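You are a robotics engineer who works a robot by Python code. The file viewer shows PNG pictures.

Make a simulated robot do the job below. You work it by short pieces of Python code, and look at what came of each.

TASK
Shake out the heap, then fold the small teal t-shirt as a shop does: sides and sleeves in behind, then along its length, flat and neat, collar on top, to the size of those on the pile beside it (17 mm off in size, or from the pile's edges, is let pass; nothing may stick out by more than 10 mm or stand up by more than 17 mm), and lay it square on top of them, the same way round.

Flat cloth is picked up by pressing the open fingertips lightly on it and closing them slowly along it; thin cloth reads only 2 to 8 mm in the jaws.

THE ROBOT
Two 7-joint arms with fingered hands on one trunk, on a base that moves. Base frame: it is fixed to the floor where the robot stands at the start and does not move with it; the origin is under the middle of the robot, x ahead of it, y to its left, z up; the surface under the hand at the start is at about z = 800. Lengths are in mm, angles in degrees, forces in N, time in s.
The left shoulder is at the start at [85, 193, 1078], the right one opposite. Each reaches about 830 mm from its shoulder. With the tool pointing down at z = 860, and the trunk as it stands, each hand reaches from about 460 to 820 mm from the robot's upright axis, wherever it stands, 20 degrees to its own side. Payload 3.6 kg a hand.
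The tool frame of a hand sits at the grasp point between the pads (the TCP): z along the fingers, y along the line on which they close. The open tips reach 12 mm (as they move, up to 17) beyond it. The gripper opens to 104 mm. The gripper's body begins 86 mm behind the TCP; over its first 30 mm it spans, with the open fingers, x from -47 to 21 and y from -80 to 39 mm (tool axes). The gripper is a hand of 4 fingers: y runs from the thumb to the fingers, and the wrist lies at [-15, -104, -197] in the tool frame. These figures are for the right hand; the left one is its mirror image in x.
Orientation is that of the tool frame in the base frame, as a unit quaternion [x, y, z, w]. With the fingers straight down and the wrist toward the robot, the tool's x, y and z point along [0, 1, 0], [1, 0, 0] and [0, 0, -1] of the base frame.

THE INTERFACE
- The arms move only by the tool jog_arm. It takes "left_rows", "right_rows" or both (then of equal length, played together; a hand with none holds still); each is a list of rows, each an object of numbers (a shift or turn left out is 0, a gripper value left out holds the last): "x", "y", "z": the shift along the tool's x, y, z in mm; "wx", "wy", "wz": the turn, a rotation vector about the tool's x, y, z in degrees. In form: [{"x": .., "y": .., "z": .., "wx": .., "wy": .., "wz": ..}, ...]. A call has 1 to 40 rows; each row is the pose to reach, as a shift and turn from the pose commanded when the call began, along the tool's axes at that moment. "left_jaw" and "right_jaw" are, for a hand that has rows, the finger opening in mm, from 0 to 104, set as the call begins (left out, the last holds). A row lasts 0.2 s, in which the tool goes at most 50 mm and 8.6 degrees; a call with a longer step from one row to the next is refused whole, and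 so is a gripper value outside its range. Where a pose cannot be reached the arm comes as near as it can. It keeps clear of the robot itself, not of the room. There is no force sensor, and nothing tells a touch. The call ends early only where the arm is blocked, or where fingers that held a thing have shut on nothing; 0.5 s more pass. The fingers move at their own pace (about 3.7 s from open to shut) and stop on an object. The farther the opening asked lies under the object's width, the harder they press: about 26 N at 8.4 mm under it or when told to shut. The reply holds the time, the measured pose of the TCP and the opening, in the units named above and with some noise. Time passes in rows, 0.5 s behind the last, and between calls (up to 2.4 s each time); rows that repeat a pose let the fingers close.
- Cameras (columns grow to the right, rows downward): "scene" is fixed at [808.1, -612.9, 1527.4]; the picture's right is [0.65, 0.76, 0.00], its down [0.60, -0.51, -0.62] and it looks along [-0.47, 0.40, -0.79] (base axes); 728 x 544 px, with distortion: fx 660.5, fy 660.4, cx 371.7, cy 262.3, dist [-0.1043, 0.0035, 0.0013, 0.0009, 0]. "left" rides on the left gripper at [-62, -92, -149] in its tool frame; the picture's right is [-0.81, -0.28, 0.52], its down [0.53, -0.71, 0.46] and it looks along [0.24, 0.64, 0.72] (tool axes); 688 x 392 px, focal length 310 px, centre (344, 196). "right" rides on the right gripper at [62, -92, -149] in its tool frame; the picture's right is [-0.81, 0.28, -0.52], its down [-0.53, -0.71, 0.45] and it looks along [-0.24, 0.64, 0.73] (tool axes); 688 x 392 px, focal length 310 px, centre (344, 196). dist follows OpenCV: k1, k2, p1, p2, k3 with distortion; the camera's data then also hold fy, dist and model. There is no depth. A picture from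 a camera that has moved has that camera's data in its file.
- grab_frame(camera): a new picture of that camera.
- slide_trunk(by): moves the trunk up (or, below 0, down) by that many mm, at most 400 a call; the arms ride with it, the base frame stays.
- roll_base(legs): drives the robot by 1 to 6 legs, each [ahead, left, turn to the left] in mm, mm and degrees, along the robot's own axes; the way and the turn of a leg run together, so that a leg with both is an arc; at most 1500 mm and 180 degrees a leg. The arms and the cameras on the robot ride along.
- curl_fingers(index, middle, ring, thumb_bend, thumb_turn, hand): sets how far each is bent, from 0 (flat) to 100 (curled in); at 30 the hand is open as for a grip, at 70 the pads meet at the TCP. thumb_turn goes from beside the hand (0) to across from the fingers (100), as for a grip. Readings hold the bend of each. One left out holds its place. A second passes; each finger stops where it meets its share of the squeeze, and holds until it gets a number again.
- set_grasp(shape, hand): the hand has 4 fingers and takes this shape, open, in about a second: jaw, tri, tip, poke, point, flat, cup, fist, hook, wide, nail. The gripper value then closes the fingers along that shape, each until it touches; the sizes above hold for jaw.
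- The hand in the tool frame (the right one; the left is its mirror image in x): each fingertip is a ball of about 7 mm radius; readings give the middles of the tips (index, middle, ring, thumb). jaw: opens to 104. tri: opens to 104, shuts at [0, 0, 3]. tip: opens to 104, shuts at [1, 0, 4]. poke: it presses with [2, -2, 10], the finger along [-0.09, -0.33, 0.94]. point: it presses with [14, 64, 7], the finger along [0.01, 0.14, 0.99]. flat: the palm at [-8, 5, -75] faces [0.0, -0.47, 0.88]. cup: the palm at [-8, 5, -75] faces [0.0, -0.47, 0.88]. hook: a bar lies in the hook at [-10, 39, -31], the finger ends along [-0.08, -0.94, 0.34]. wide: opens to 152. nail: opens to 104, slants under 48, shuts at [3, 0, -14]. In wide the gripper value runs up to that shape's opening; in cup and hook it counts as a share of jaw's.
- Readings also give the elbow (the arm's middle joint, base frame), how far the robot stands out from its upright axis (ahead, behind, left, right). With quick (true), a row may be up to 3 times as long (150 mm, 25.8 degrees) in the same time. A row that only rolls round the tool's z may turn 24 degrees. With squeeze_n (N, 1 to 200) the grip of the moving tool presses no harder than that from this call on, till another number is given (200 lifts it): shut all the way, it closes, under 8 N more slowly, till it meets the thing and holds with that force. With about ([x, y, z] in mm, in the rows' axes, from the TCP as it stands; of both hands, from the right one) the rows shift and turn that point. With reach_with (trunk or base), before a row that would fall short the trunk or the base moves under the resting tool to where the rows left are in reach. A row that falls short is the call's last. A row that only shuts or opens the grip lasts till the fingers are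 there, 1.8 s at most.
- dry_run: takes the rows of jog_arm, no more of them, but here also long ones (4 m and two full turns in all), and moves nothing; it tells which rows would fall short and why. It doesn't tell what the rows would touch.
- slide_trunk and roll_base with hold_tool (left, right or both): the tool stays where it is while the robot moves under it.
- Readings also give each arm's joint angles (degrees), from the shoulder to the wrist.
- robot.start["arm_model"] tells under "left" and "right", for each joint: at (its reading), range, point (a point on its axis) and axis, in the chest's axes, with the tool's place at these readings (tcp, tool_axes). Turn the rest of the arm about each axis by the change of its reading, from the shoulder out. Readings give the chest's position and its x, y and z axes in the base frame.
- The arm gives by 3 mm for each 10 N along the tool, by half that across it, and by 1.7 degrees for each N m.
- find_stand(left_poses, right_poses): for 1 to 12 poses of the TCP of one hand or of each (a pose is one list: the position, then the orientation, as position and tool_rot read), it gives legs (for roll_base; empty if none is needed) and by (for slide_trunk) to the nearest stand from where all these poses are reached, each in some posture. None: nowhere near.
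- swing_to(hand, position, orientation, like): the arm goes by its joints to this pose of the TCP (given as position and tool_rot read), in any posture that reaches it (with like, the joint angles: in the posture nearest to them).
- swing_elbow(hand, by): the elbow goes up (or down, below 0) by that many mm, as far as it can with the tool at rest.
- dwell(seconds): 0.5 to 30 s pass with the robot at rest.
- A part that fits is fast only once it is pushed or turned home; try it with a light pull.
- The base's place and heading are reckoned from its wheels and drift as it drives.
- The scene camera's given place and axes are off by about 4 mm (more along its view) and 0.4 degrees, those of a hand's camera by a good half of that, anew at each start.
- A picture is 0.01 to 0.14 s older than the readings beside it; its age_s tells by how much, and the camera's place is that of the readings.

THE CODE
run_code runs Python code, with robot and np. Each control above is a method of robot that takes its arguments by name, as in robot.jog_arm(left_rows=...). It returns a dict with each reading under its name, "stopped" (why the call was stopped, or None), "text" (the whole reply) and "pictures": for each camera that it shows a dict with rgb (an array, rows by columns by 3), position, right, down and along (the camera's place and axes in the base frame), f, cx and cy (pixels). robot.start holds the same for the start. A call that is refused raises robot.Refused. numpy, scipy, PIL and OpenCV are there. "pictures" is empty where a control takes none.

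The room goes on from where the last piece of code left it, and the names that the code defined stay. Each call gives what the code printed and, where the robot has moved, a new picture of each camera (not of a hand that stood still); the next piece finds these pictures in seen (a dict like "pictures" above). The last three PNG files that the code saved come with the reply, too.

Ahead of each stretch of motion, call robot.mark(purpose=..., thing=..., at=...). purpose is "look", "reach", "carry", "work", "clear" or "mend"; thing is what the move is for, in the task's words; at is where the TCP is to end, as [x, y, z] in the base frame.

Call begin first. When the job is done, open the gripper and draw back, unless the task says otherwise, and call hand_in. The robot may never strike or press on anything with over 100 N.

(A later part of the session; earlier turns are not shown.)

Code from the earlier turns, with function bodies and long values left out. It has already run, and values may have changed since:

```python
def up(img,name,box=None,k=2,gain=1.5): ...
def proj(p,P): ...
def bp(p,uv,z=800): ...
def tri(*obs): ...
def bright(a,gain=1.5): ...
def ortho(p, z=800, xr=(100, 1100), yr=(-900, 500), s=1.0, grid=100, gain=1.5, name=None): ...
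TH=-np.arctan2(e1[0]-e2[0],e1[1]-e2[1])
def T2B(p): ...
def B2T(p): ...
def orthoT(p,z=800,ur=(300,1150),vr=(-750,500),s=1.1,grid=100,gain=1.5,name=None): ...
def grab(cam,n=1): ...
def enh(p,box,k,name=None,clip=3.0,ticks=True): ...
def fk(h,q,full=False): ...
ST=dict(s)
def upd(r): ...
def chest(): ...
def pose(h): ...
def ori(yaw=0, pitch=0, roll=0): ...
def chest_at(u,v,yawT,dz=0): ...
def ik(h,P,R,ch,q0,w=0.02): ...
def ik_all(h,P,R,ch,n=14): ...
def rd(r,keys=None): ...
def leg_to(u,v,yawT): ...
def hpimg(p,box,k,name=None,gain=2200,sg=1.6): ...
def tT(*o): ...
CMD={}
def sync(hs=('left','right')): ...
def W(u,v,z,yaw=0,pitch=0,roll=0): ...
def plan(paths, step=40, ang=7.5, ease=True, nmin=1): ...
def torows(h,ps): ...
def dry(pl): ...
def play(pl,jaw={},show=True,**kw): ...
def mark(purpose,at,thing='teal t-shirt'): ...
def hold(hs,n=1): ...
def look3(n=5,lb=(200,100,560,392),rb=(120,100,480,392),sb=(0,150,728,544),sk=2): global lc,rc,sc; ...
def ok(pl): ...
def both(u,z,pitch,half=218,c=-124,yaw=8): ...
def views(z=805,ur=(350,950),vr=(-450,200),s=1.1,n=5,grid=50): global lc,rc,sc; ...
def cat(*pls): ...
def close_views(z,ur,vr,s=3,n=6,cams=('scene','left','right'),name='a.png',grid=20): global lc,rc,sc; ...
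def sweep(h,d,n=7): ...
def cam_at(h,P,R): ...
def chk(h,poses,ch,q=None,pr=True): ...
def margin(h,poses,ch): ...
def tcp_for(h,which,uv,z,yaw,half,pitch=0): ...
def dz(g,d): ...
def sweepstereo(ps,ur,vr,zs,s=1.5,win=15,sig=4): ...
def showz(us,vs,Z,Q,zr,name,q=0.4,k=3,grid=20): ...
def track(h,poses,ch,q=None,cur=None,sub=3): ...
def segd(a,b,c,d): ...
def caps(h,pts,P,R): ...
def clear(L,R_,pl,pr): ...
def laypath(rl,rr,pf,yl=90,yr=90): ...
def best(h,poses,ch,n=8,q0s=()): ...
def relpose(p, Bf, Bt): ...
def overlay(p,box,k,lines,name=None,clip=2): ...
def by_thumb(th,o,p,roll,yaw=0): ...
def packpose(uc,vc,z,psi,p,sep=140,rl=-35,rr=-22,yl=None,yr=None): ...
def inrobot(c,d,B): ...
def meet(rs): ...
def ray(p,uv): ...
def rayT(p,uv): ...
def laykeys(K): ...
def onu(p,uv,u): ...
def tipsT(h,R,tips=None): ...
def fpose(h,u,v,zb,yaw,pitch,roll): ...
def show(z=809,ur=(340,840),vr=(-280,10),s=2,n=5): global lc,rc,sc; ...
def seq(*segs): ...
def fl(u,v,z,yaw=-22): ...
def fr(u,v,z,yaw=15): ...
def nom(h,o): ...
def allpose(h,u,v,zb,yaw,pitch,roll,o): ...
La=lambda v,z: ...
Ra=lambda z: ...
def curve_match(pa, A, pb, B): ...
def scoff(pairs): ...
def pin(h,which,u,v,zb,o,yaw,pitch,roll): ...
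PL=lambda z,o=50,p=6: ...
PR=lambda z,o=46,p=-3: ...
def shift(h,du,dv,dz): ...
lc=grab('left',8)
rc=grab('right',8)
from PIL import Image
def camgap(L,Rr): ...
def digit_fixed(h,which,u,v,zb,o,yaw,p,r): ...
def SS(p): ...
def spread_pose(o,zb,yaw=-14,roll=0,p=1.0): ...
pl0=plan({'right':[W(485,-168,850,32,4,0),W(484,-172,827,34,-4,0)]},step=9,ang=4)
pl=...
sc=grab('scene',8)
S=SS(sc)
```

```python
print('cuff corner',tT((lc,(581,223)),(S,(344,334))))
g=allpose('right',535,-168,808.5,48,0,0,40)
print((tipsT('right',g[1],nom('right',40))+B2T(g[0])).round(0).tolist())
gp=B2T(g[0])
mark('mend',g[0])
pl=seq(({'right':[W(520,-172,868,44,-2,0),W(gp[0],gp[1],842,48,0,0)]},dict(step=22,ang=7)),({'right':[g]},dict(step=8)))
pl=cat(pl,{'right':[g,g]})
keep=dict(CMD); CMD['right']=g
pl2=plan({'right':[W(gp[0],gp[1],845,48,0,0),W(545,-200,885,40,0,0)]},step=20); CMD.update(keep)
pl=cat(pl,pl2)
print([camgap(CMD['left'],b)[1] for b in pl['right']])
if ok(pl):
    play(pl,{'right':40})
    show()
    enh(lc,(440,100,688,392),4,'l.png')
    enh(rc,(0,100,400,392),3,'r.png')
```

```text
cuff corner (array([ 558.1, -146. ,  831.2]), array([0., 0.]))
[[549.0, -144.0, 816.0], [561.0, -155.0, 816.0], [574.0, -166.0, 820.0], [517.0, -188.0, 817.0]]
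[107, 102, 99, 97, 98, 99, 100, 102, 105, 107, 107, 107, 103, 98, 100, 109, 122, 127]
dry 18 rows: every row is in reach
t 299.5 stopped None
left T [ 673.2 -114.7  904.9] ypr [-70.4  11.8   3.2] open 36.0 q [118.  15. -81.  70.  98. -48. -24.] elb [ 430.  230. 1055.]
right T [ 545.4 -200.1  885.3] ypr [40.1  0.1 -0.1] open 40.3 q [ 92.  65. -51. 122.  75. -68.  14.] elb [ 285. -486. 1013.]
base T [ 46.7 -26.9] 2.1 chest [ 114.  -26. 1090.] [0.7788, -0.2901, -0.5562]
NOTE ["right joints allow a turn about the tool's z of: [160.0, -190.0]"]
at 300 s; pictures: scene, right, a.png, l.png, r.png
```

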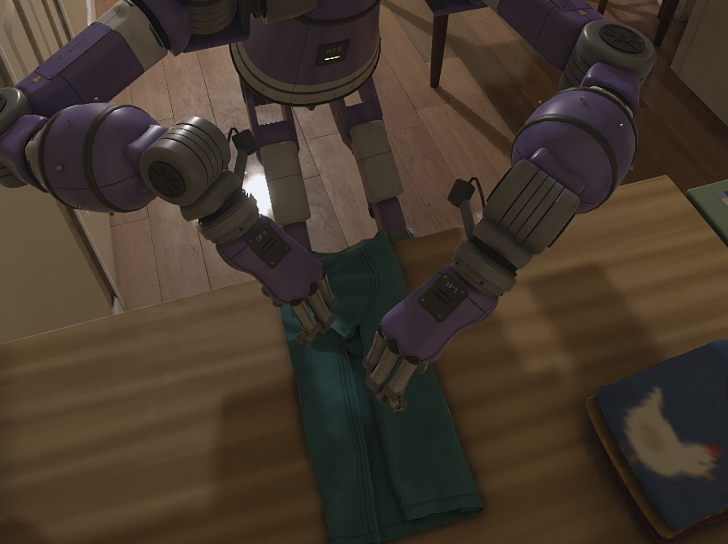

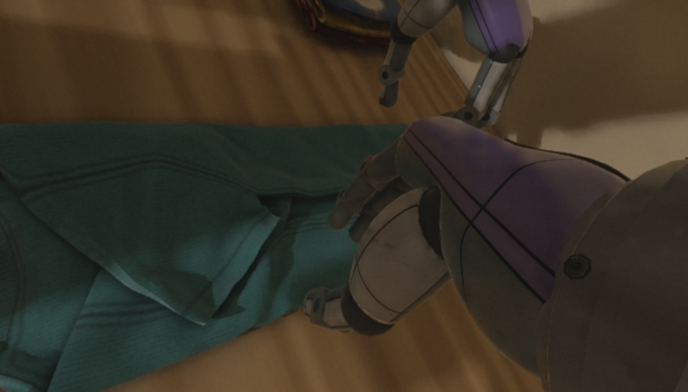

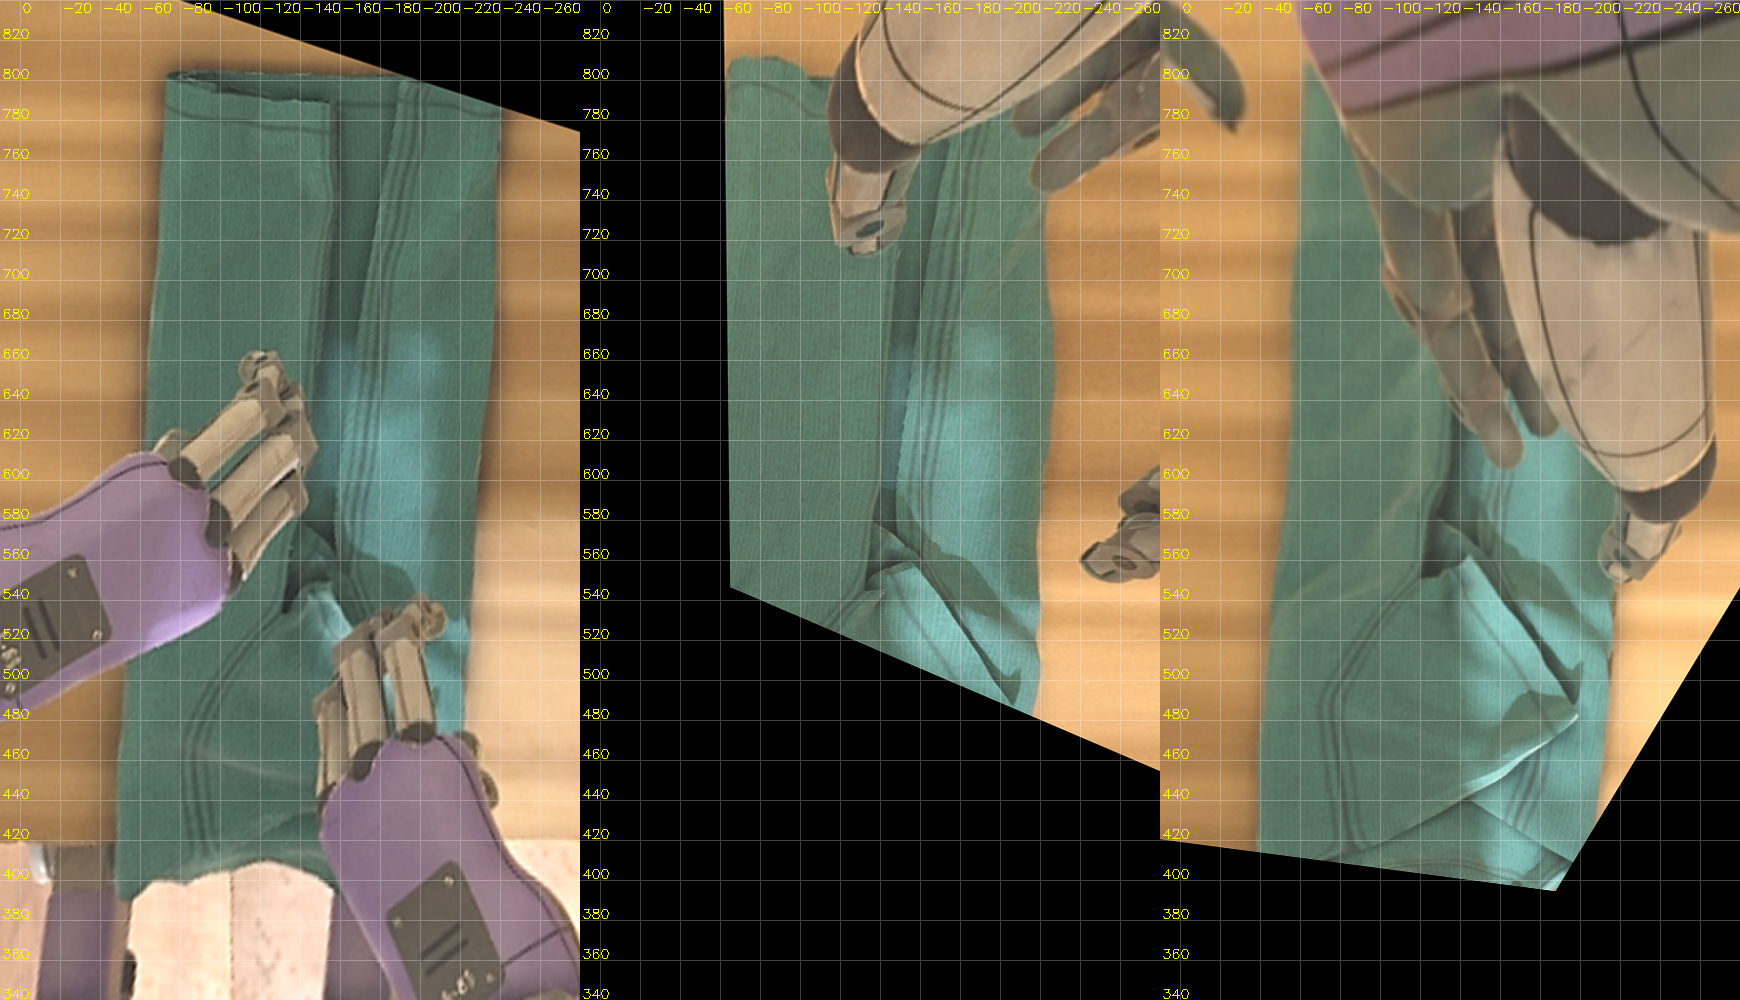

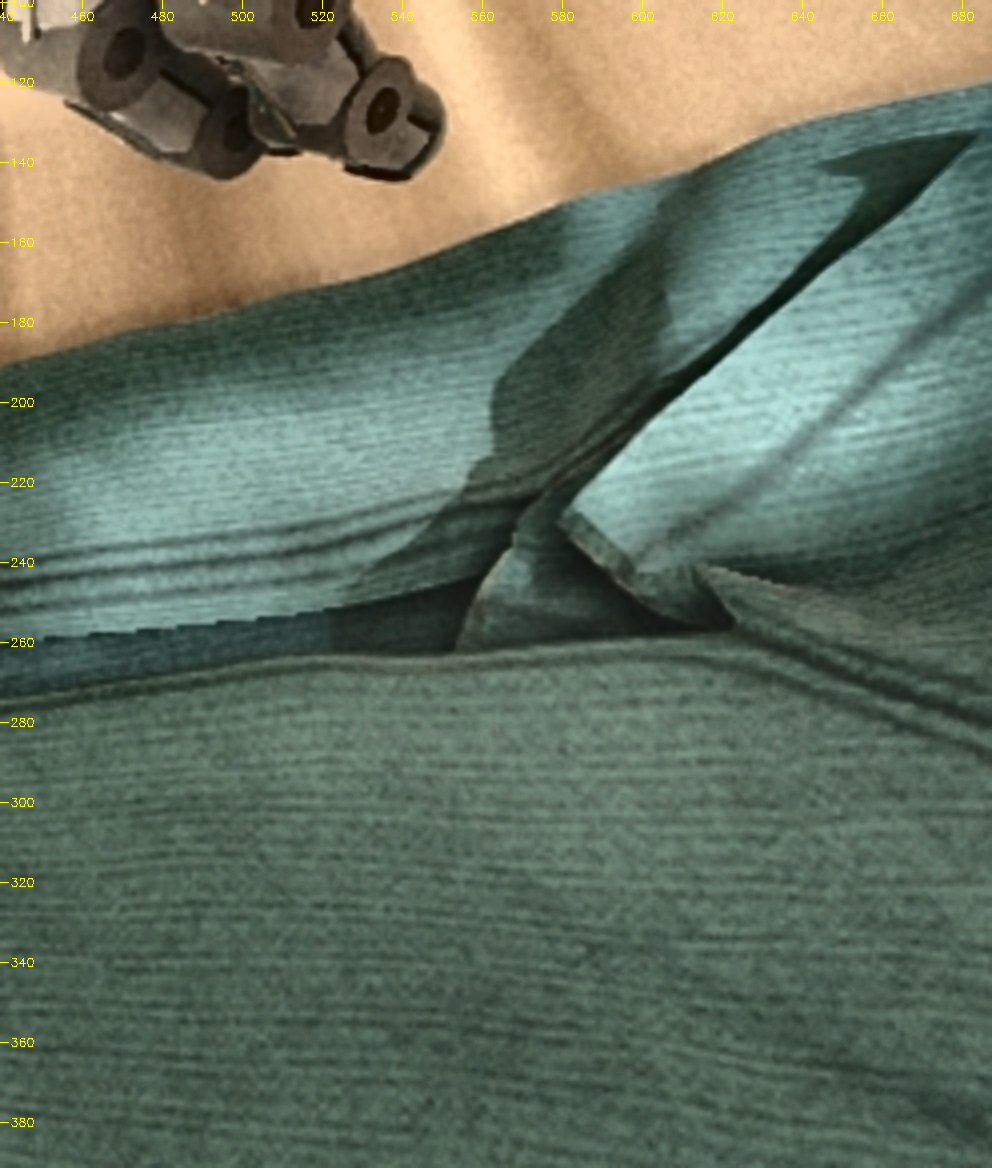

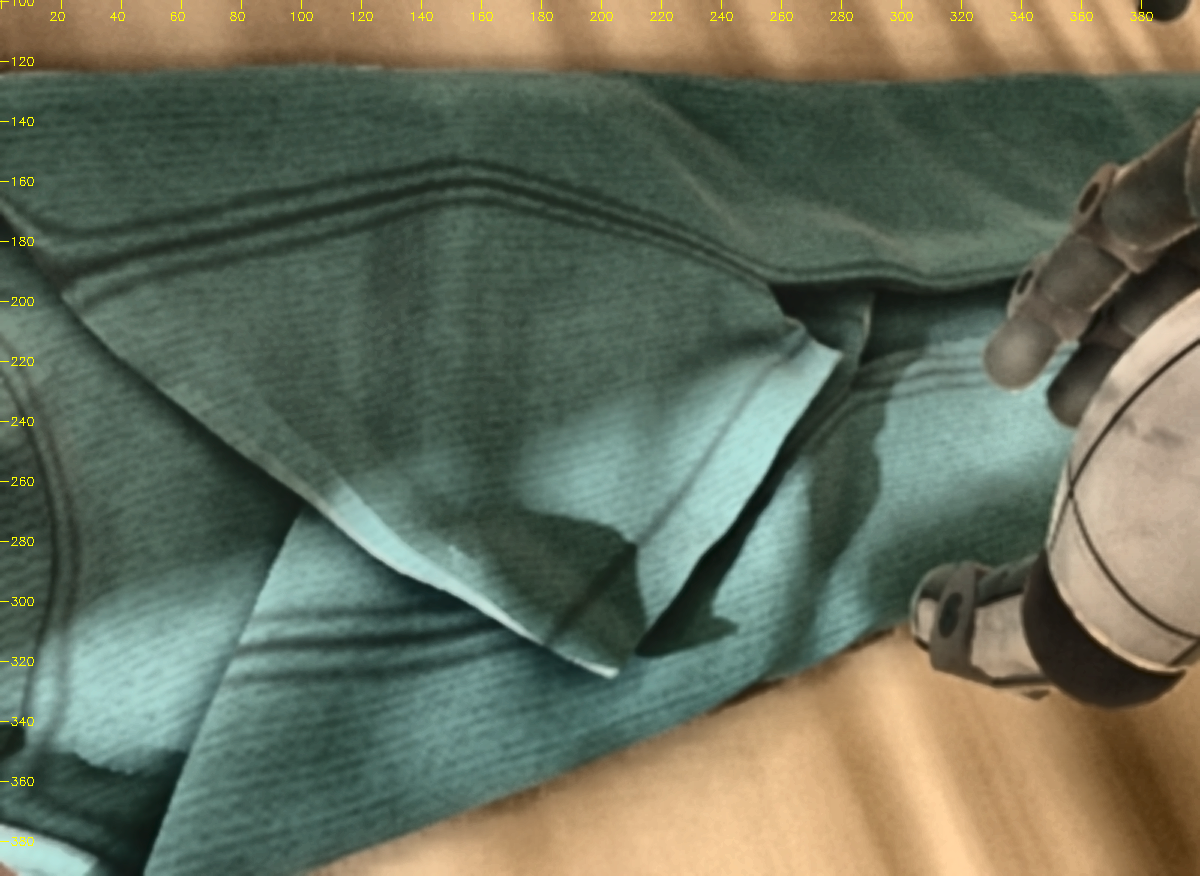

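```python
import linecache
fn=sweep.__code__.co_filename; print(fn, camgap.__code__.co_filename, W.__code__.co_filename)
ks=[k for k in linecache.cache if k[:5]==fn[:5]]
print(len(ks))
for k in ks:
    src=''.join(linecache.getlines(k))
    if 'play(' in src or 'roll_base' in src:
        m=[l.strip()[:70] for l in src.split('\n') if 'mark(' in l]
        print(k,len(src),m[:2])
```

```text
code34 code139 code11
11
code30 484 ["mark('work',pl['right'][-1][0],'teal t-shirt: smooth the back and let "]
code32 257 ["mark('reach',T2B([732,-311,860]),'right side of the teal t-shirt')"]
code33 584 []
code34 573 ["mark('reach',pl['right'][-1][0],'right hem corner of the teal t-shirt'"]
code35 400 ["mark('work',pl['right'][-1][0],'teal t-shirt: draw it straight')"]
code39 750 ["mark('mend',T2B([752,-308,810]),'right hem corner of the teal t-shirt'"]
at 300 s; pictures: none, as the robot has not moved
```

```python
def gp(h,thumb,z,yaw,half,pitch,roll):
    d=B2T(ori(yaw,pitch,roll).apply([0,-half,3])); return (thumb[0]-d[0],thumb[1]-d[1],z,yaw,pitch,roll)
def dz(g,d): return W(g[0],g[1],g[2]+d,*g[3:])
gl=gp('left',(758,-80),810,-13,33,1.5,-5); gr=gp('right',(761,-213),810,7,33,1.5,5); print(np.round(gl,1),np.round(gr,1))
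def camsep(L,R_): return round(np.linalg.norm(L[0]+L[1].apply([-62,-92,-149])-R_[0]-R_[1].apply([62,-92,-149])))
pl=seq(({'left':[W(745,-85,890,-40,6,-2),dz(gl,40)],'right':[W(680,-212,885,24,1,3),dz(gr,40)]},dict(step=36,ang=8)))
keep=dict(CMD); CMD.update({h:pl[h][-1] for h in pl}); pl2=plan({'left':[dz(gl,0)],'right':[dz(gr,0)]},step=13); CMD.update(keep)
print([camsep(a,b) for a,b in zip(pl['left'],pl['right'])],[camgap(a,b)[1] for a,b in zip(pl['left'],pl['right'])])
for h,g in (('left',gl),('right',gr)): print((tipsT(h,dz(g,0)[1],nom(h,52))+np.array(g[:3])).round(0).tolist())
if ok(cat(pl,pl2)):
    mark('reach',pl2['right'][-1][0],'hem of the teal t-shirt')
    play(pl,{'left':52,'right':52})
    show(z=806,ur=(340,860))
    Image.fromarray(np.hstack([enh(lc,(250,120,560,392),3,clip=2),enh(rc,(130,120,440,392),3,clip=2)])).save('b.png')
```

```text
[790.1 -87.1 810.  -13.    1.5  -5. ] [ 793.7 -209.2  810.     7.     1.5    5. ]
[220, 205, 188, 167, 143, 117, 92, 69, 60] [130, 136, 142, 146, 143, 135, 122, 106, 98]
[[821.0, -101.0, 807.0], [825.0, -84.0, 806.0], [829.0, -68.0, 808.0], [758.0, -80.0, 806.0]]
[[826.0, -199.0, 807.0], [828.0, -216.0, 806.0], [830.0, -232.0, 808.0], [761.0, -213.0, 806.0]]
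dry 14 rows: left hand would fall short: row 13, 14 (row 13: the arm is stretched; short by 9.0 mm and 0.0 degrees; the last pose is in reach with the trunk moved by -50.0 mm; with reach_with the robot looks for a place from which the rows are in reach)
left fingertips at the last pose, as now bent (base frame): [[714.0, -401.0, 807.0], [724.0, -387.0, 805.0], [734.0, -374.0, 807.0], [677.0, -367.0, 806.0]]
right fingertips at the last pose, as now bent (base frame): [[682.0, -498.0, 807.0], [678.0, -514.0, 805.0], [673.0, -530.0, 808.0], [629.0, -489.0, 806.0]]
at 300 s; pictures: scene
```

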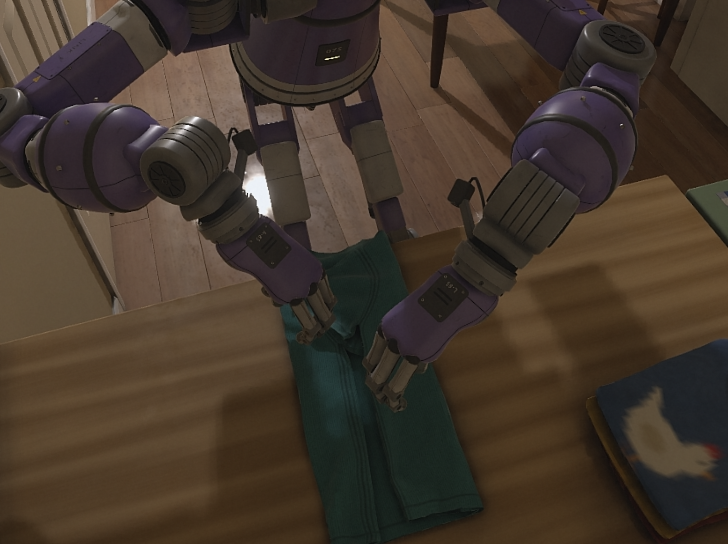

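```python
mark('reach',dz(gr,0)[0],'hem of the teal t-shirt')
r=robot.roll_base(legs=[leg_to(78,-32,2.1)]); upd(r); sync(); rd(r)
pl=seq(({'left':[W(755,-88,890,-40,6,-2),dz(gl,40)],'right':[W(695,-212,885,24,1,3),dz(gr,40)]},dict(step=36,ang=8)))
keep=dict(CMD); CMD.update({h:pl[h][-1] for h in pl}); pl2=plan({'left':[dz(gl,0)],'right':[dz(gr,0)]},step=13); CMD.update(keep)
print([camsep(a,b) for a,b in zip(pl['left'],pl['right'])],[camgap(a,b)[1] for a,b in zip(pl['left'],pl['right'])])
if ok(cat(pl,pl2)):
    play(pl,{'left':52,'right':52})
    show(z=806,ur=(340,860))
    Image.fromarray(np.hstack([enh(lc,(250,120,560,392),3,clip=2),enh(rc,(130,120,440,392),3,clip=2)])).save('b.png')
```

```text
t 300.9 stopped None
left T [ 703.8 -119.4  905.2] ypr [-70.4  11.8   3.2] open 36.0 q [118.  15. -81.  70.  98. -48. -24.] elb [ 461.  226. 1055.]
right T [ 575.9 -204.7  885.1] ypr [40.  -0.  -0.2] open 40.3 q [ 92.  65. -51. 122.  75. -68.  14.] elb [ 316. -491. 1013.]
base T [ 75.7 -30.2] 1.9 chest [ 144.  -31. 1090.] [0.7789, -0.2903, -0.5559]
[219, 201, 183, 162, 138, 114, 90, 68, 60] [129, 135, 141, 145, 142, 134, 121, 105, 98]
dry 14 rows: every row is in reach
t 303.3 stopped None
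left T [790.3 -87.2 849.4] ypr [-13.    1.7  -4.9] open 50.9 q [122.   2. -95.  49.  71. -51.  42.] elb [ 468.  153. 1066.]
right T [ 793.7 -209.   849.8] ypr [7.  1.3 5.1] open 52.2 q [102.  35. -56.  70.  54. -66.  25.] elb [ 430. -371.  992.]
base T [ 75.8 -30.2] 1.9 chest [ 145.  -31. 1090.] [0.7786, -0.2902, -0.5563]
NOTE ["left joints allow a turn about the tool's z of: [30.0, -40.0]", "right joints allow a turn about the tool's z of: [70.0, -50.0]"]
at 303 s; pictures: scene, right, left, a.png, b.png
```

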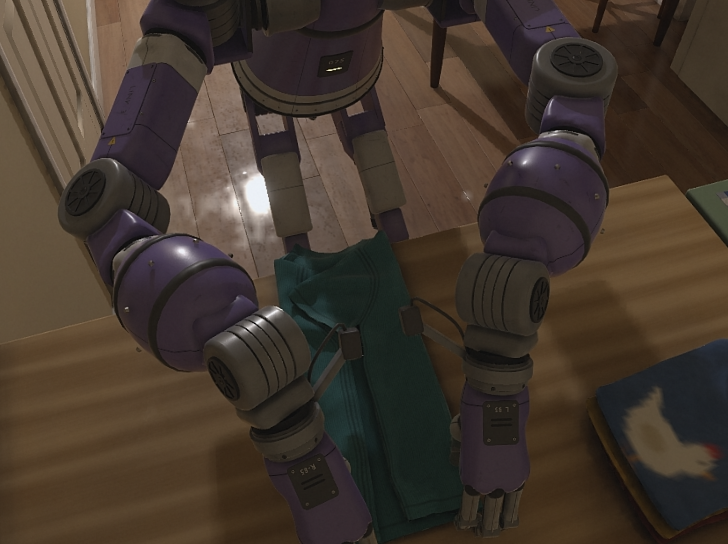

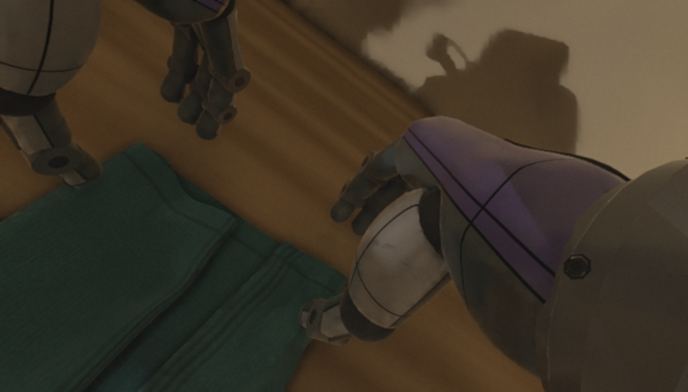

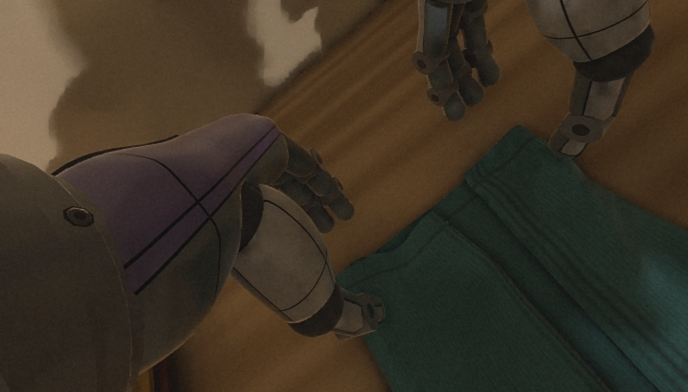

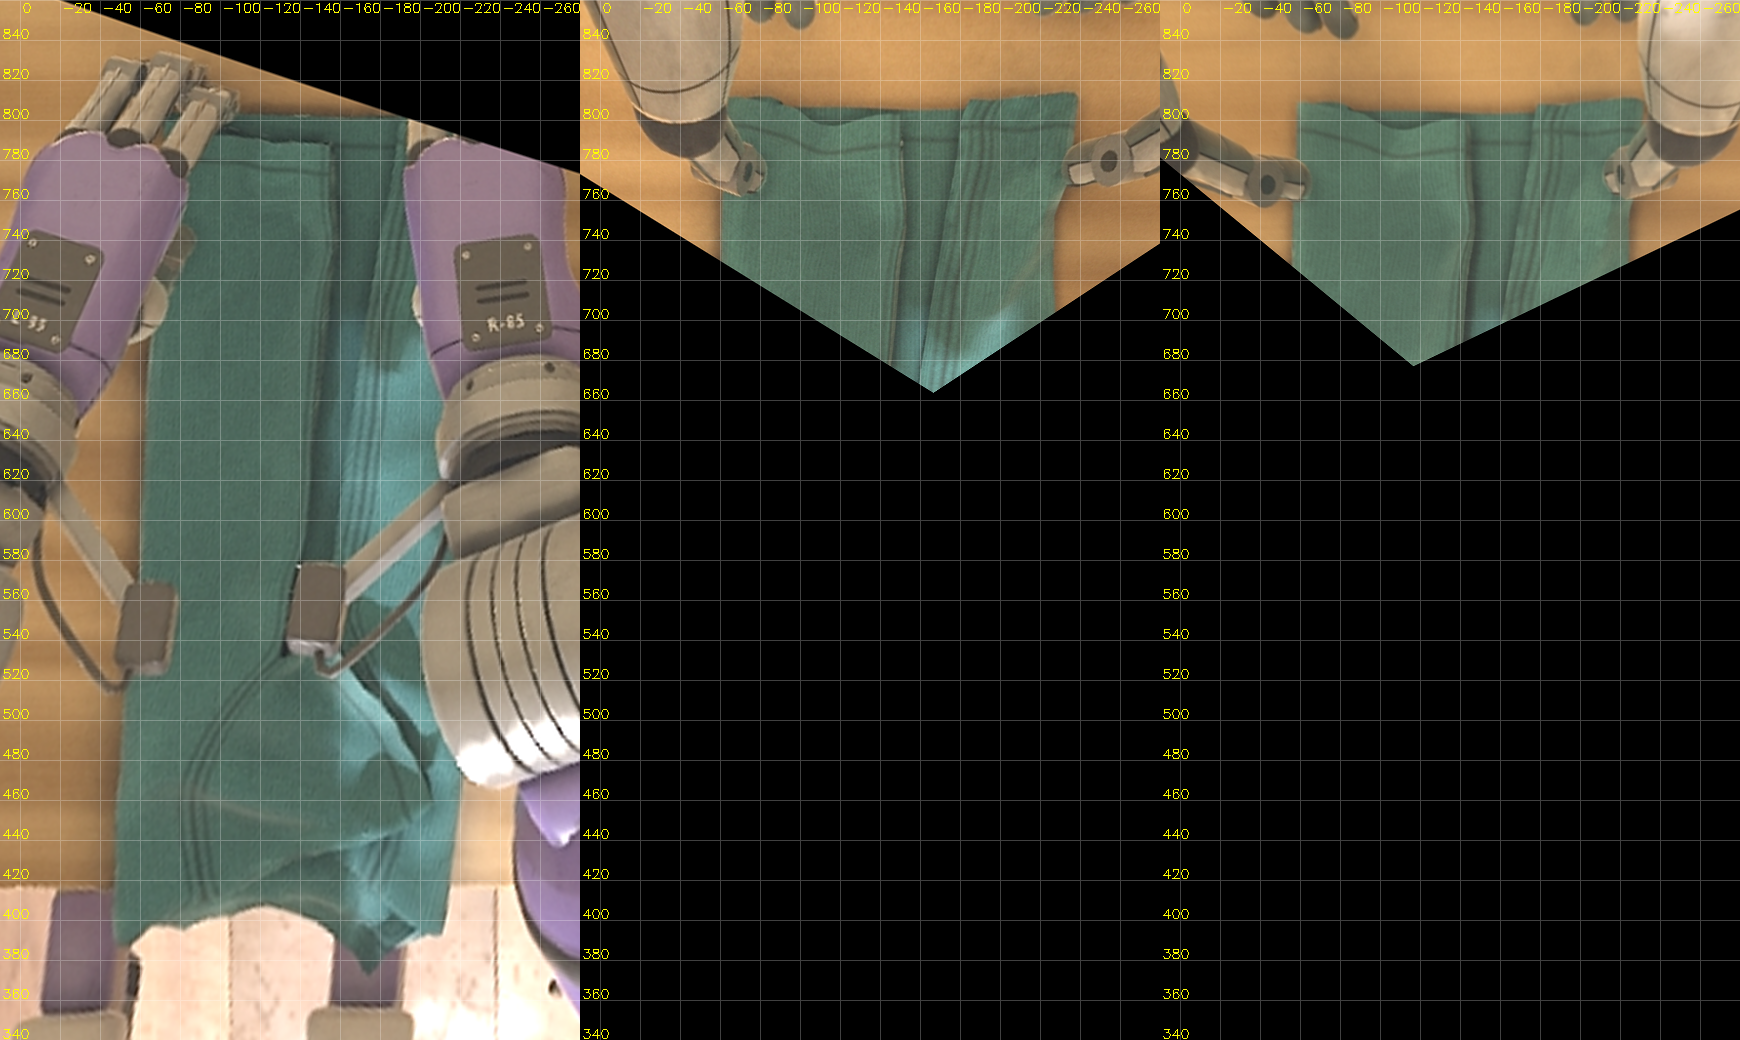

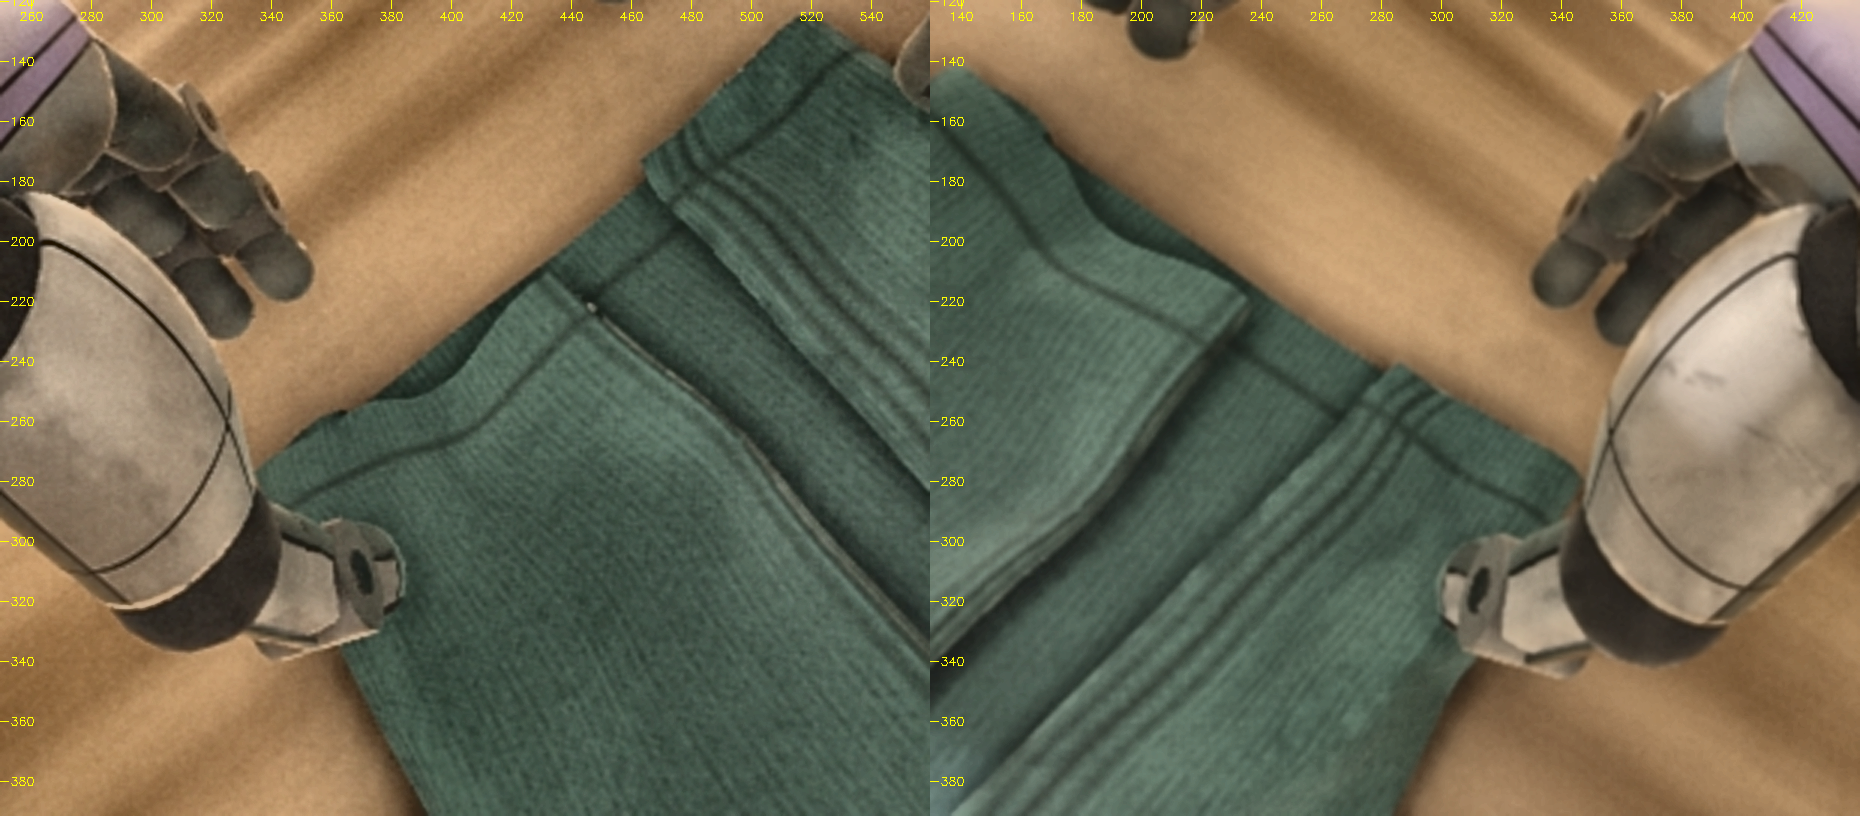

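```python
play(pl2,show=False)
r=play({'left':sweep('left',-22,9),'right':sweep('right',-22,9)},jaw={'left':0,'right':0},show=False); print(ST['left_fingertips'],ST['right_fingertips'])
lc=grab('left',4); rc=grab('right',4); B=np.hstack([enh(lc,(280,170,500,350),3,clip=2),enh(rc,(190,170,410,350),3,clip=2)])
print(B2T(CMD['left'][0]).round(1),B2T(CMD['right'][0]).round(1))
mark('work',T2B([450,-191,850]),'teal t-shirt: fold along its length')
pl=plan({'left':[W(764,-82,842,-13,2,-5),W(722,-79,892,-13,3,-5)],'right':[W(765,-211.5,842,7,2,5),W(719,-208.5,892,7,3,5)]},step=24)
if ok(pl):
    play(pl); print(ST['left_fingertips'],ST['right_fingertips'])
    show(z=809)
    A=np.hstack([enh(lc,(280,170,500,350),3,clip=2),enh(rc,(190,170,410,350),3,clip=2)])
    Image.fromarray(np.vstack([B,A])).save('b.png')
```

```text
NOTE ["left joints allow a turn about the tool's z of: [30.0, -40.0]", "right joints allow a turn about the tool's z of: [70.0, -50.0]"]
  off left [-0.2  0.2  4.7]
  off right [0.1 0.2 4.2]
NOTE ["left joints allow a turn about the tool's z of: [50.0, -50.0]", "right joints allow a turn about the tool's z of: [80.0, -60.0]"]
  off left [ 0.9 -0.6  5.7]
  off right [0.7 0.7 5. ]
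[[-7.7, 7.4, 6.2], [12.1, 4.1, 5.8], [27.6, 0.0, 1.3], [-0.2, -12.8, 3.8]] [[6.7, 6.8, 5.0], [-11.2, 6.2, 4.4], [-29.1, -0.2, 0.2], [-0.7, -13.0, 3.1]]
[768.7 -82.2 810. ] [ 771.9 -211.9  810. ]
dry 6 rows: every row is in reach
t 309.0 stopped None
left T [722.7 -79.1 891.7] ypr [-13.    3.   -5.2] open 0.0 q [129.  14. -97.  80.  64. -58.  62.] elb [ 462.  221. 1102.]
right T [ 719.4 -208.   892.1] ypr [7.  3.  5.1] open 0.0 q [ 99.  46. -53.  97.  54. -74.  38.] elb [ 393. -425.  996.]
base T [ 75.9 -30.2] 1.9 chest [ 145.  -31. 1090.] [0.7784, -0.29, -0.5568]
NOTE ["left joints allow a turn about the tool's z of: [80.0, -80.0]", "right joints allow a turn about the tool's z of: [130.0, -100.0]"]
[[-6.0, 4.7, 5.3], [12.1, 4.1, 5.8], [27.0, -0.4, 0.3], [1.3, -10.8, 3.4]] [[6.6, 4.7, 5.0], [-6.3, 5.5, 5.7], [-29.1, -0.2, 0.2], [1.3, -11.6, 3.0]]
at 309 s; pictures: scene, right, left, a.png, b.png
```

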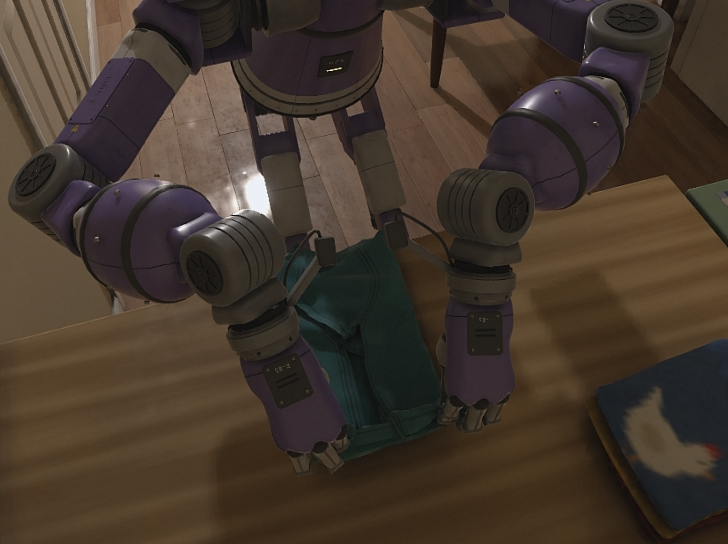

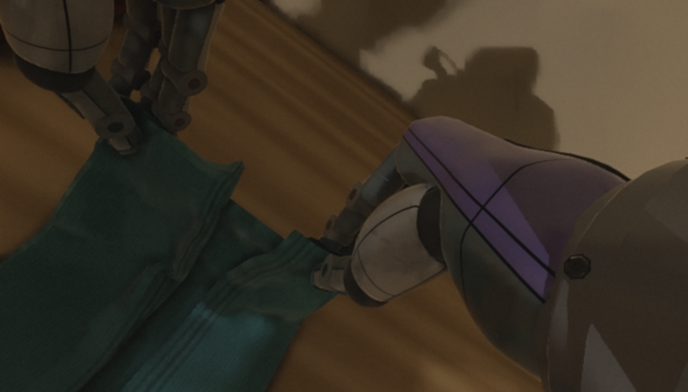

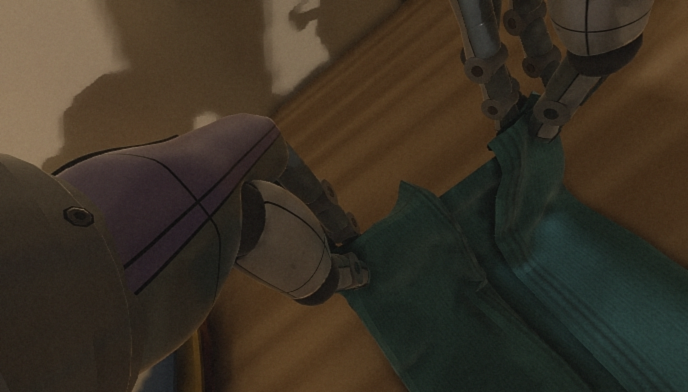

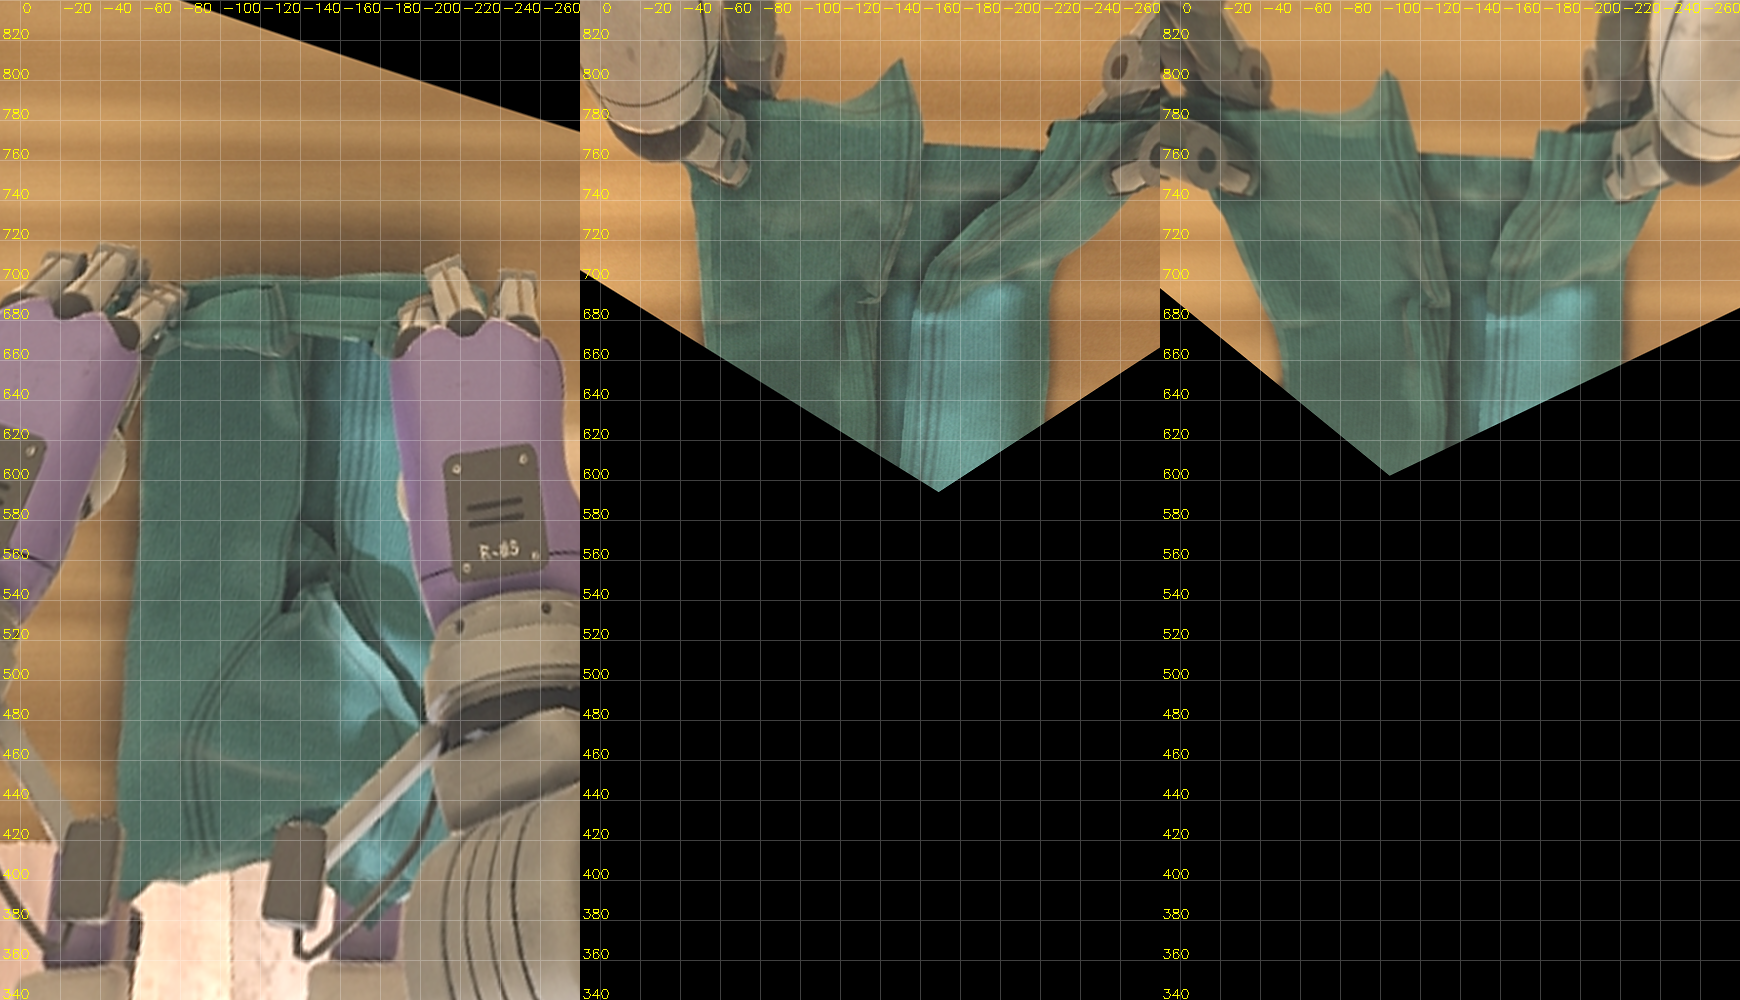

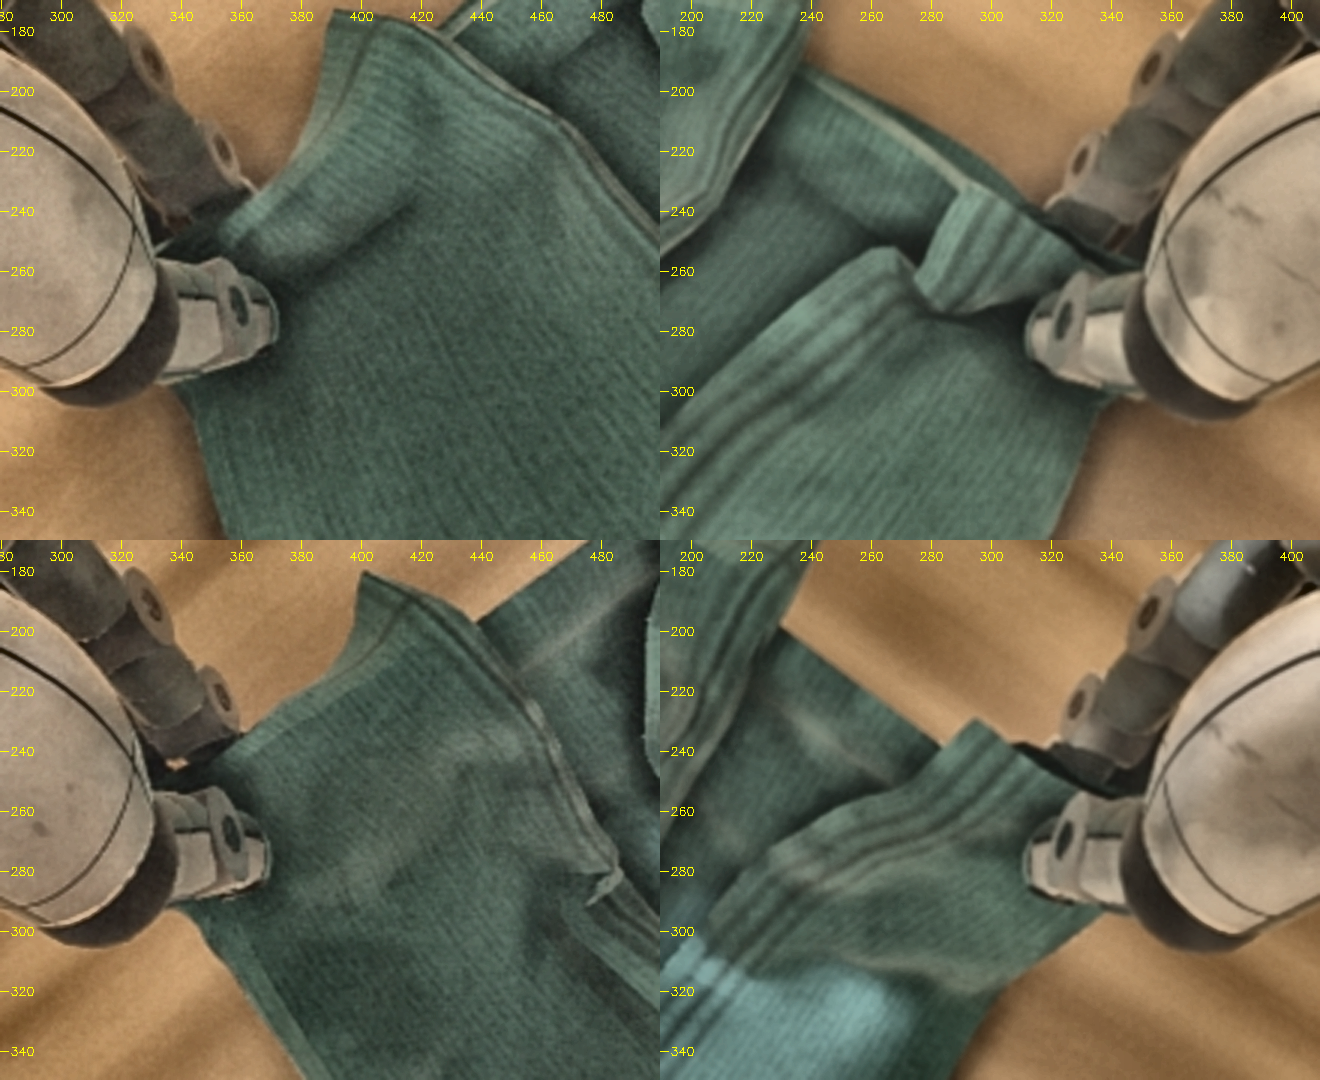

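```python
def hem(u,z,p,sk,dv=0,sep=129.5):
    vc=-147+0.066*(770-u)+dv
    a=np.radians(sk); e=np.array([np.sin(a),np.cos(a)])*sep/2
    return W(u+e[0],vc+e[1],z,-13-sk,p,-5),W(u-e[0],vc-e[1],z,7-sk,p,5)
def hems(K): 
    A=[hem(*k) for k in K]; return {'left':[a for a,b in A],'right':[b for a,b in A]}
pl=plan(hems([(680,912,6,2),(640,933,9,3.5)]),step=24,ang=5)
if ok(pl):
    play(pl,show=False)
    b=ST['robot x, y, heading']; bT=B2T([b[0],b[1],0])
    r=robot.roll_base(legs=[leg_to(bT[0]-132,bT[1]+8.7,b[2]-np.degrees(TH))]); upd(r); sync(); rd(r)
    pl=plan(hems([(484,908,13,5),(470,876,15,6),(466,858,16,6)]),step=18,ang=5)
    if ok(pl):
        play(pl); print(ST['left_fingertips'],ST['right_fingertips'])
        show(z=818,ur=(330,680),vr=(-270,10),s=2.2)
        Image.fromarray(np.hstack([enh(lc,(300,0,688,392),2,clip=2),enh(rc,(0,0,388,392),2,clip=2)])).save('b.png')
        enh(sc,(220,180,480,420),5,'s.png',clip=2)
```

```text
dry 5 rows: every row is in reach
NOTE ["left joints allow a turn about the tool's z of: [140.0, -140.0]", "right joints allow a turn about the tool's z of: [120.0, -210.0]"]
t 312.1 stopped None
left T [511.7 -62.4 933. ] ypr [-16.    9.1  -5.2] open 0.0 q [133.  24. -96. 106.  55. -64.  76.] elb [ 311.  283. 1126.]
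right T [ 504.8 -191.7  933.3] ypr [3.8 9.1 5. ] open 0.0 q [ 95.  57. -49. 123.  50. -81.  55.] elb [ 220. -455. 1006.]
base T [-52.4 -21.6] 2.3 chest [  12.  -22. 1092.] [0.7813, -0.287, -0.5542]
dry 7 rows: every row is in reach
t 314.6 stopped None
left T [473.4 -62.3 858. ] ypr [-19.1  15.9  -5. ] open 0.0 q [ 123.   28. -102.  118.   30.  -64.   89.] elb [ 306.  301. 1072.]
right T [ 459.9 -192.2  858.3] ypr [ 1.2 15.9  4.9] open 0.0 q [ 78.  64. -53. 136.  26. -73.  70.] elb [ 169. -479.  979.]
base T [-52.9 -21.5] 2.3 chest [  12.  -22. 1091.] [0.7807, -0.2867, -0.5553]
NOTE ["left joints allow a turn about the tool's z of: [60.0, -110.0]", "right joints allow a turn about the tool's z of: [90.0, -240.0]"]
[[-6.0, 4.7, 5.3], [12.1, 4.1, 5.8], [26.8, 0.2, 0.8], [1.3, -10.8, 3.4]] [[6.6, 4.7, 5.0], [-6.3, 5.5, 5.7], [-29.1, -0.2, 0.2], [1.3, -11.6, 3.0]]
at 315 s; pictures: scene, right, left, a.png, b.png, s.png
```

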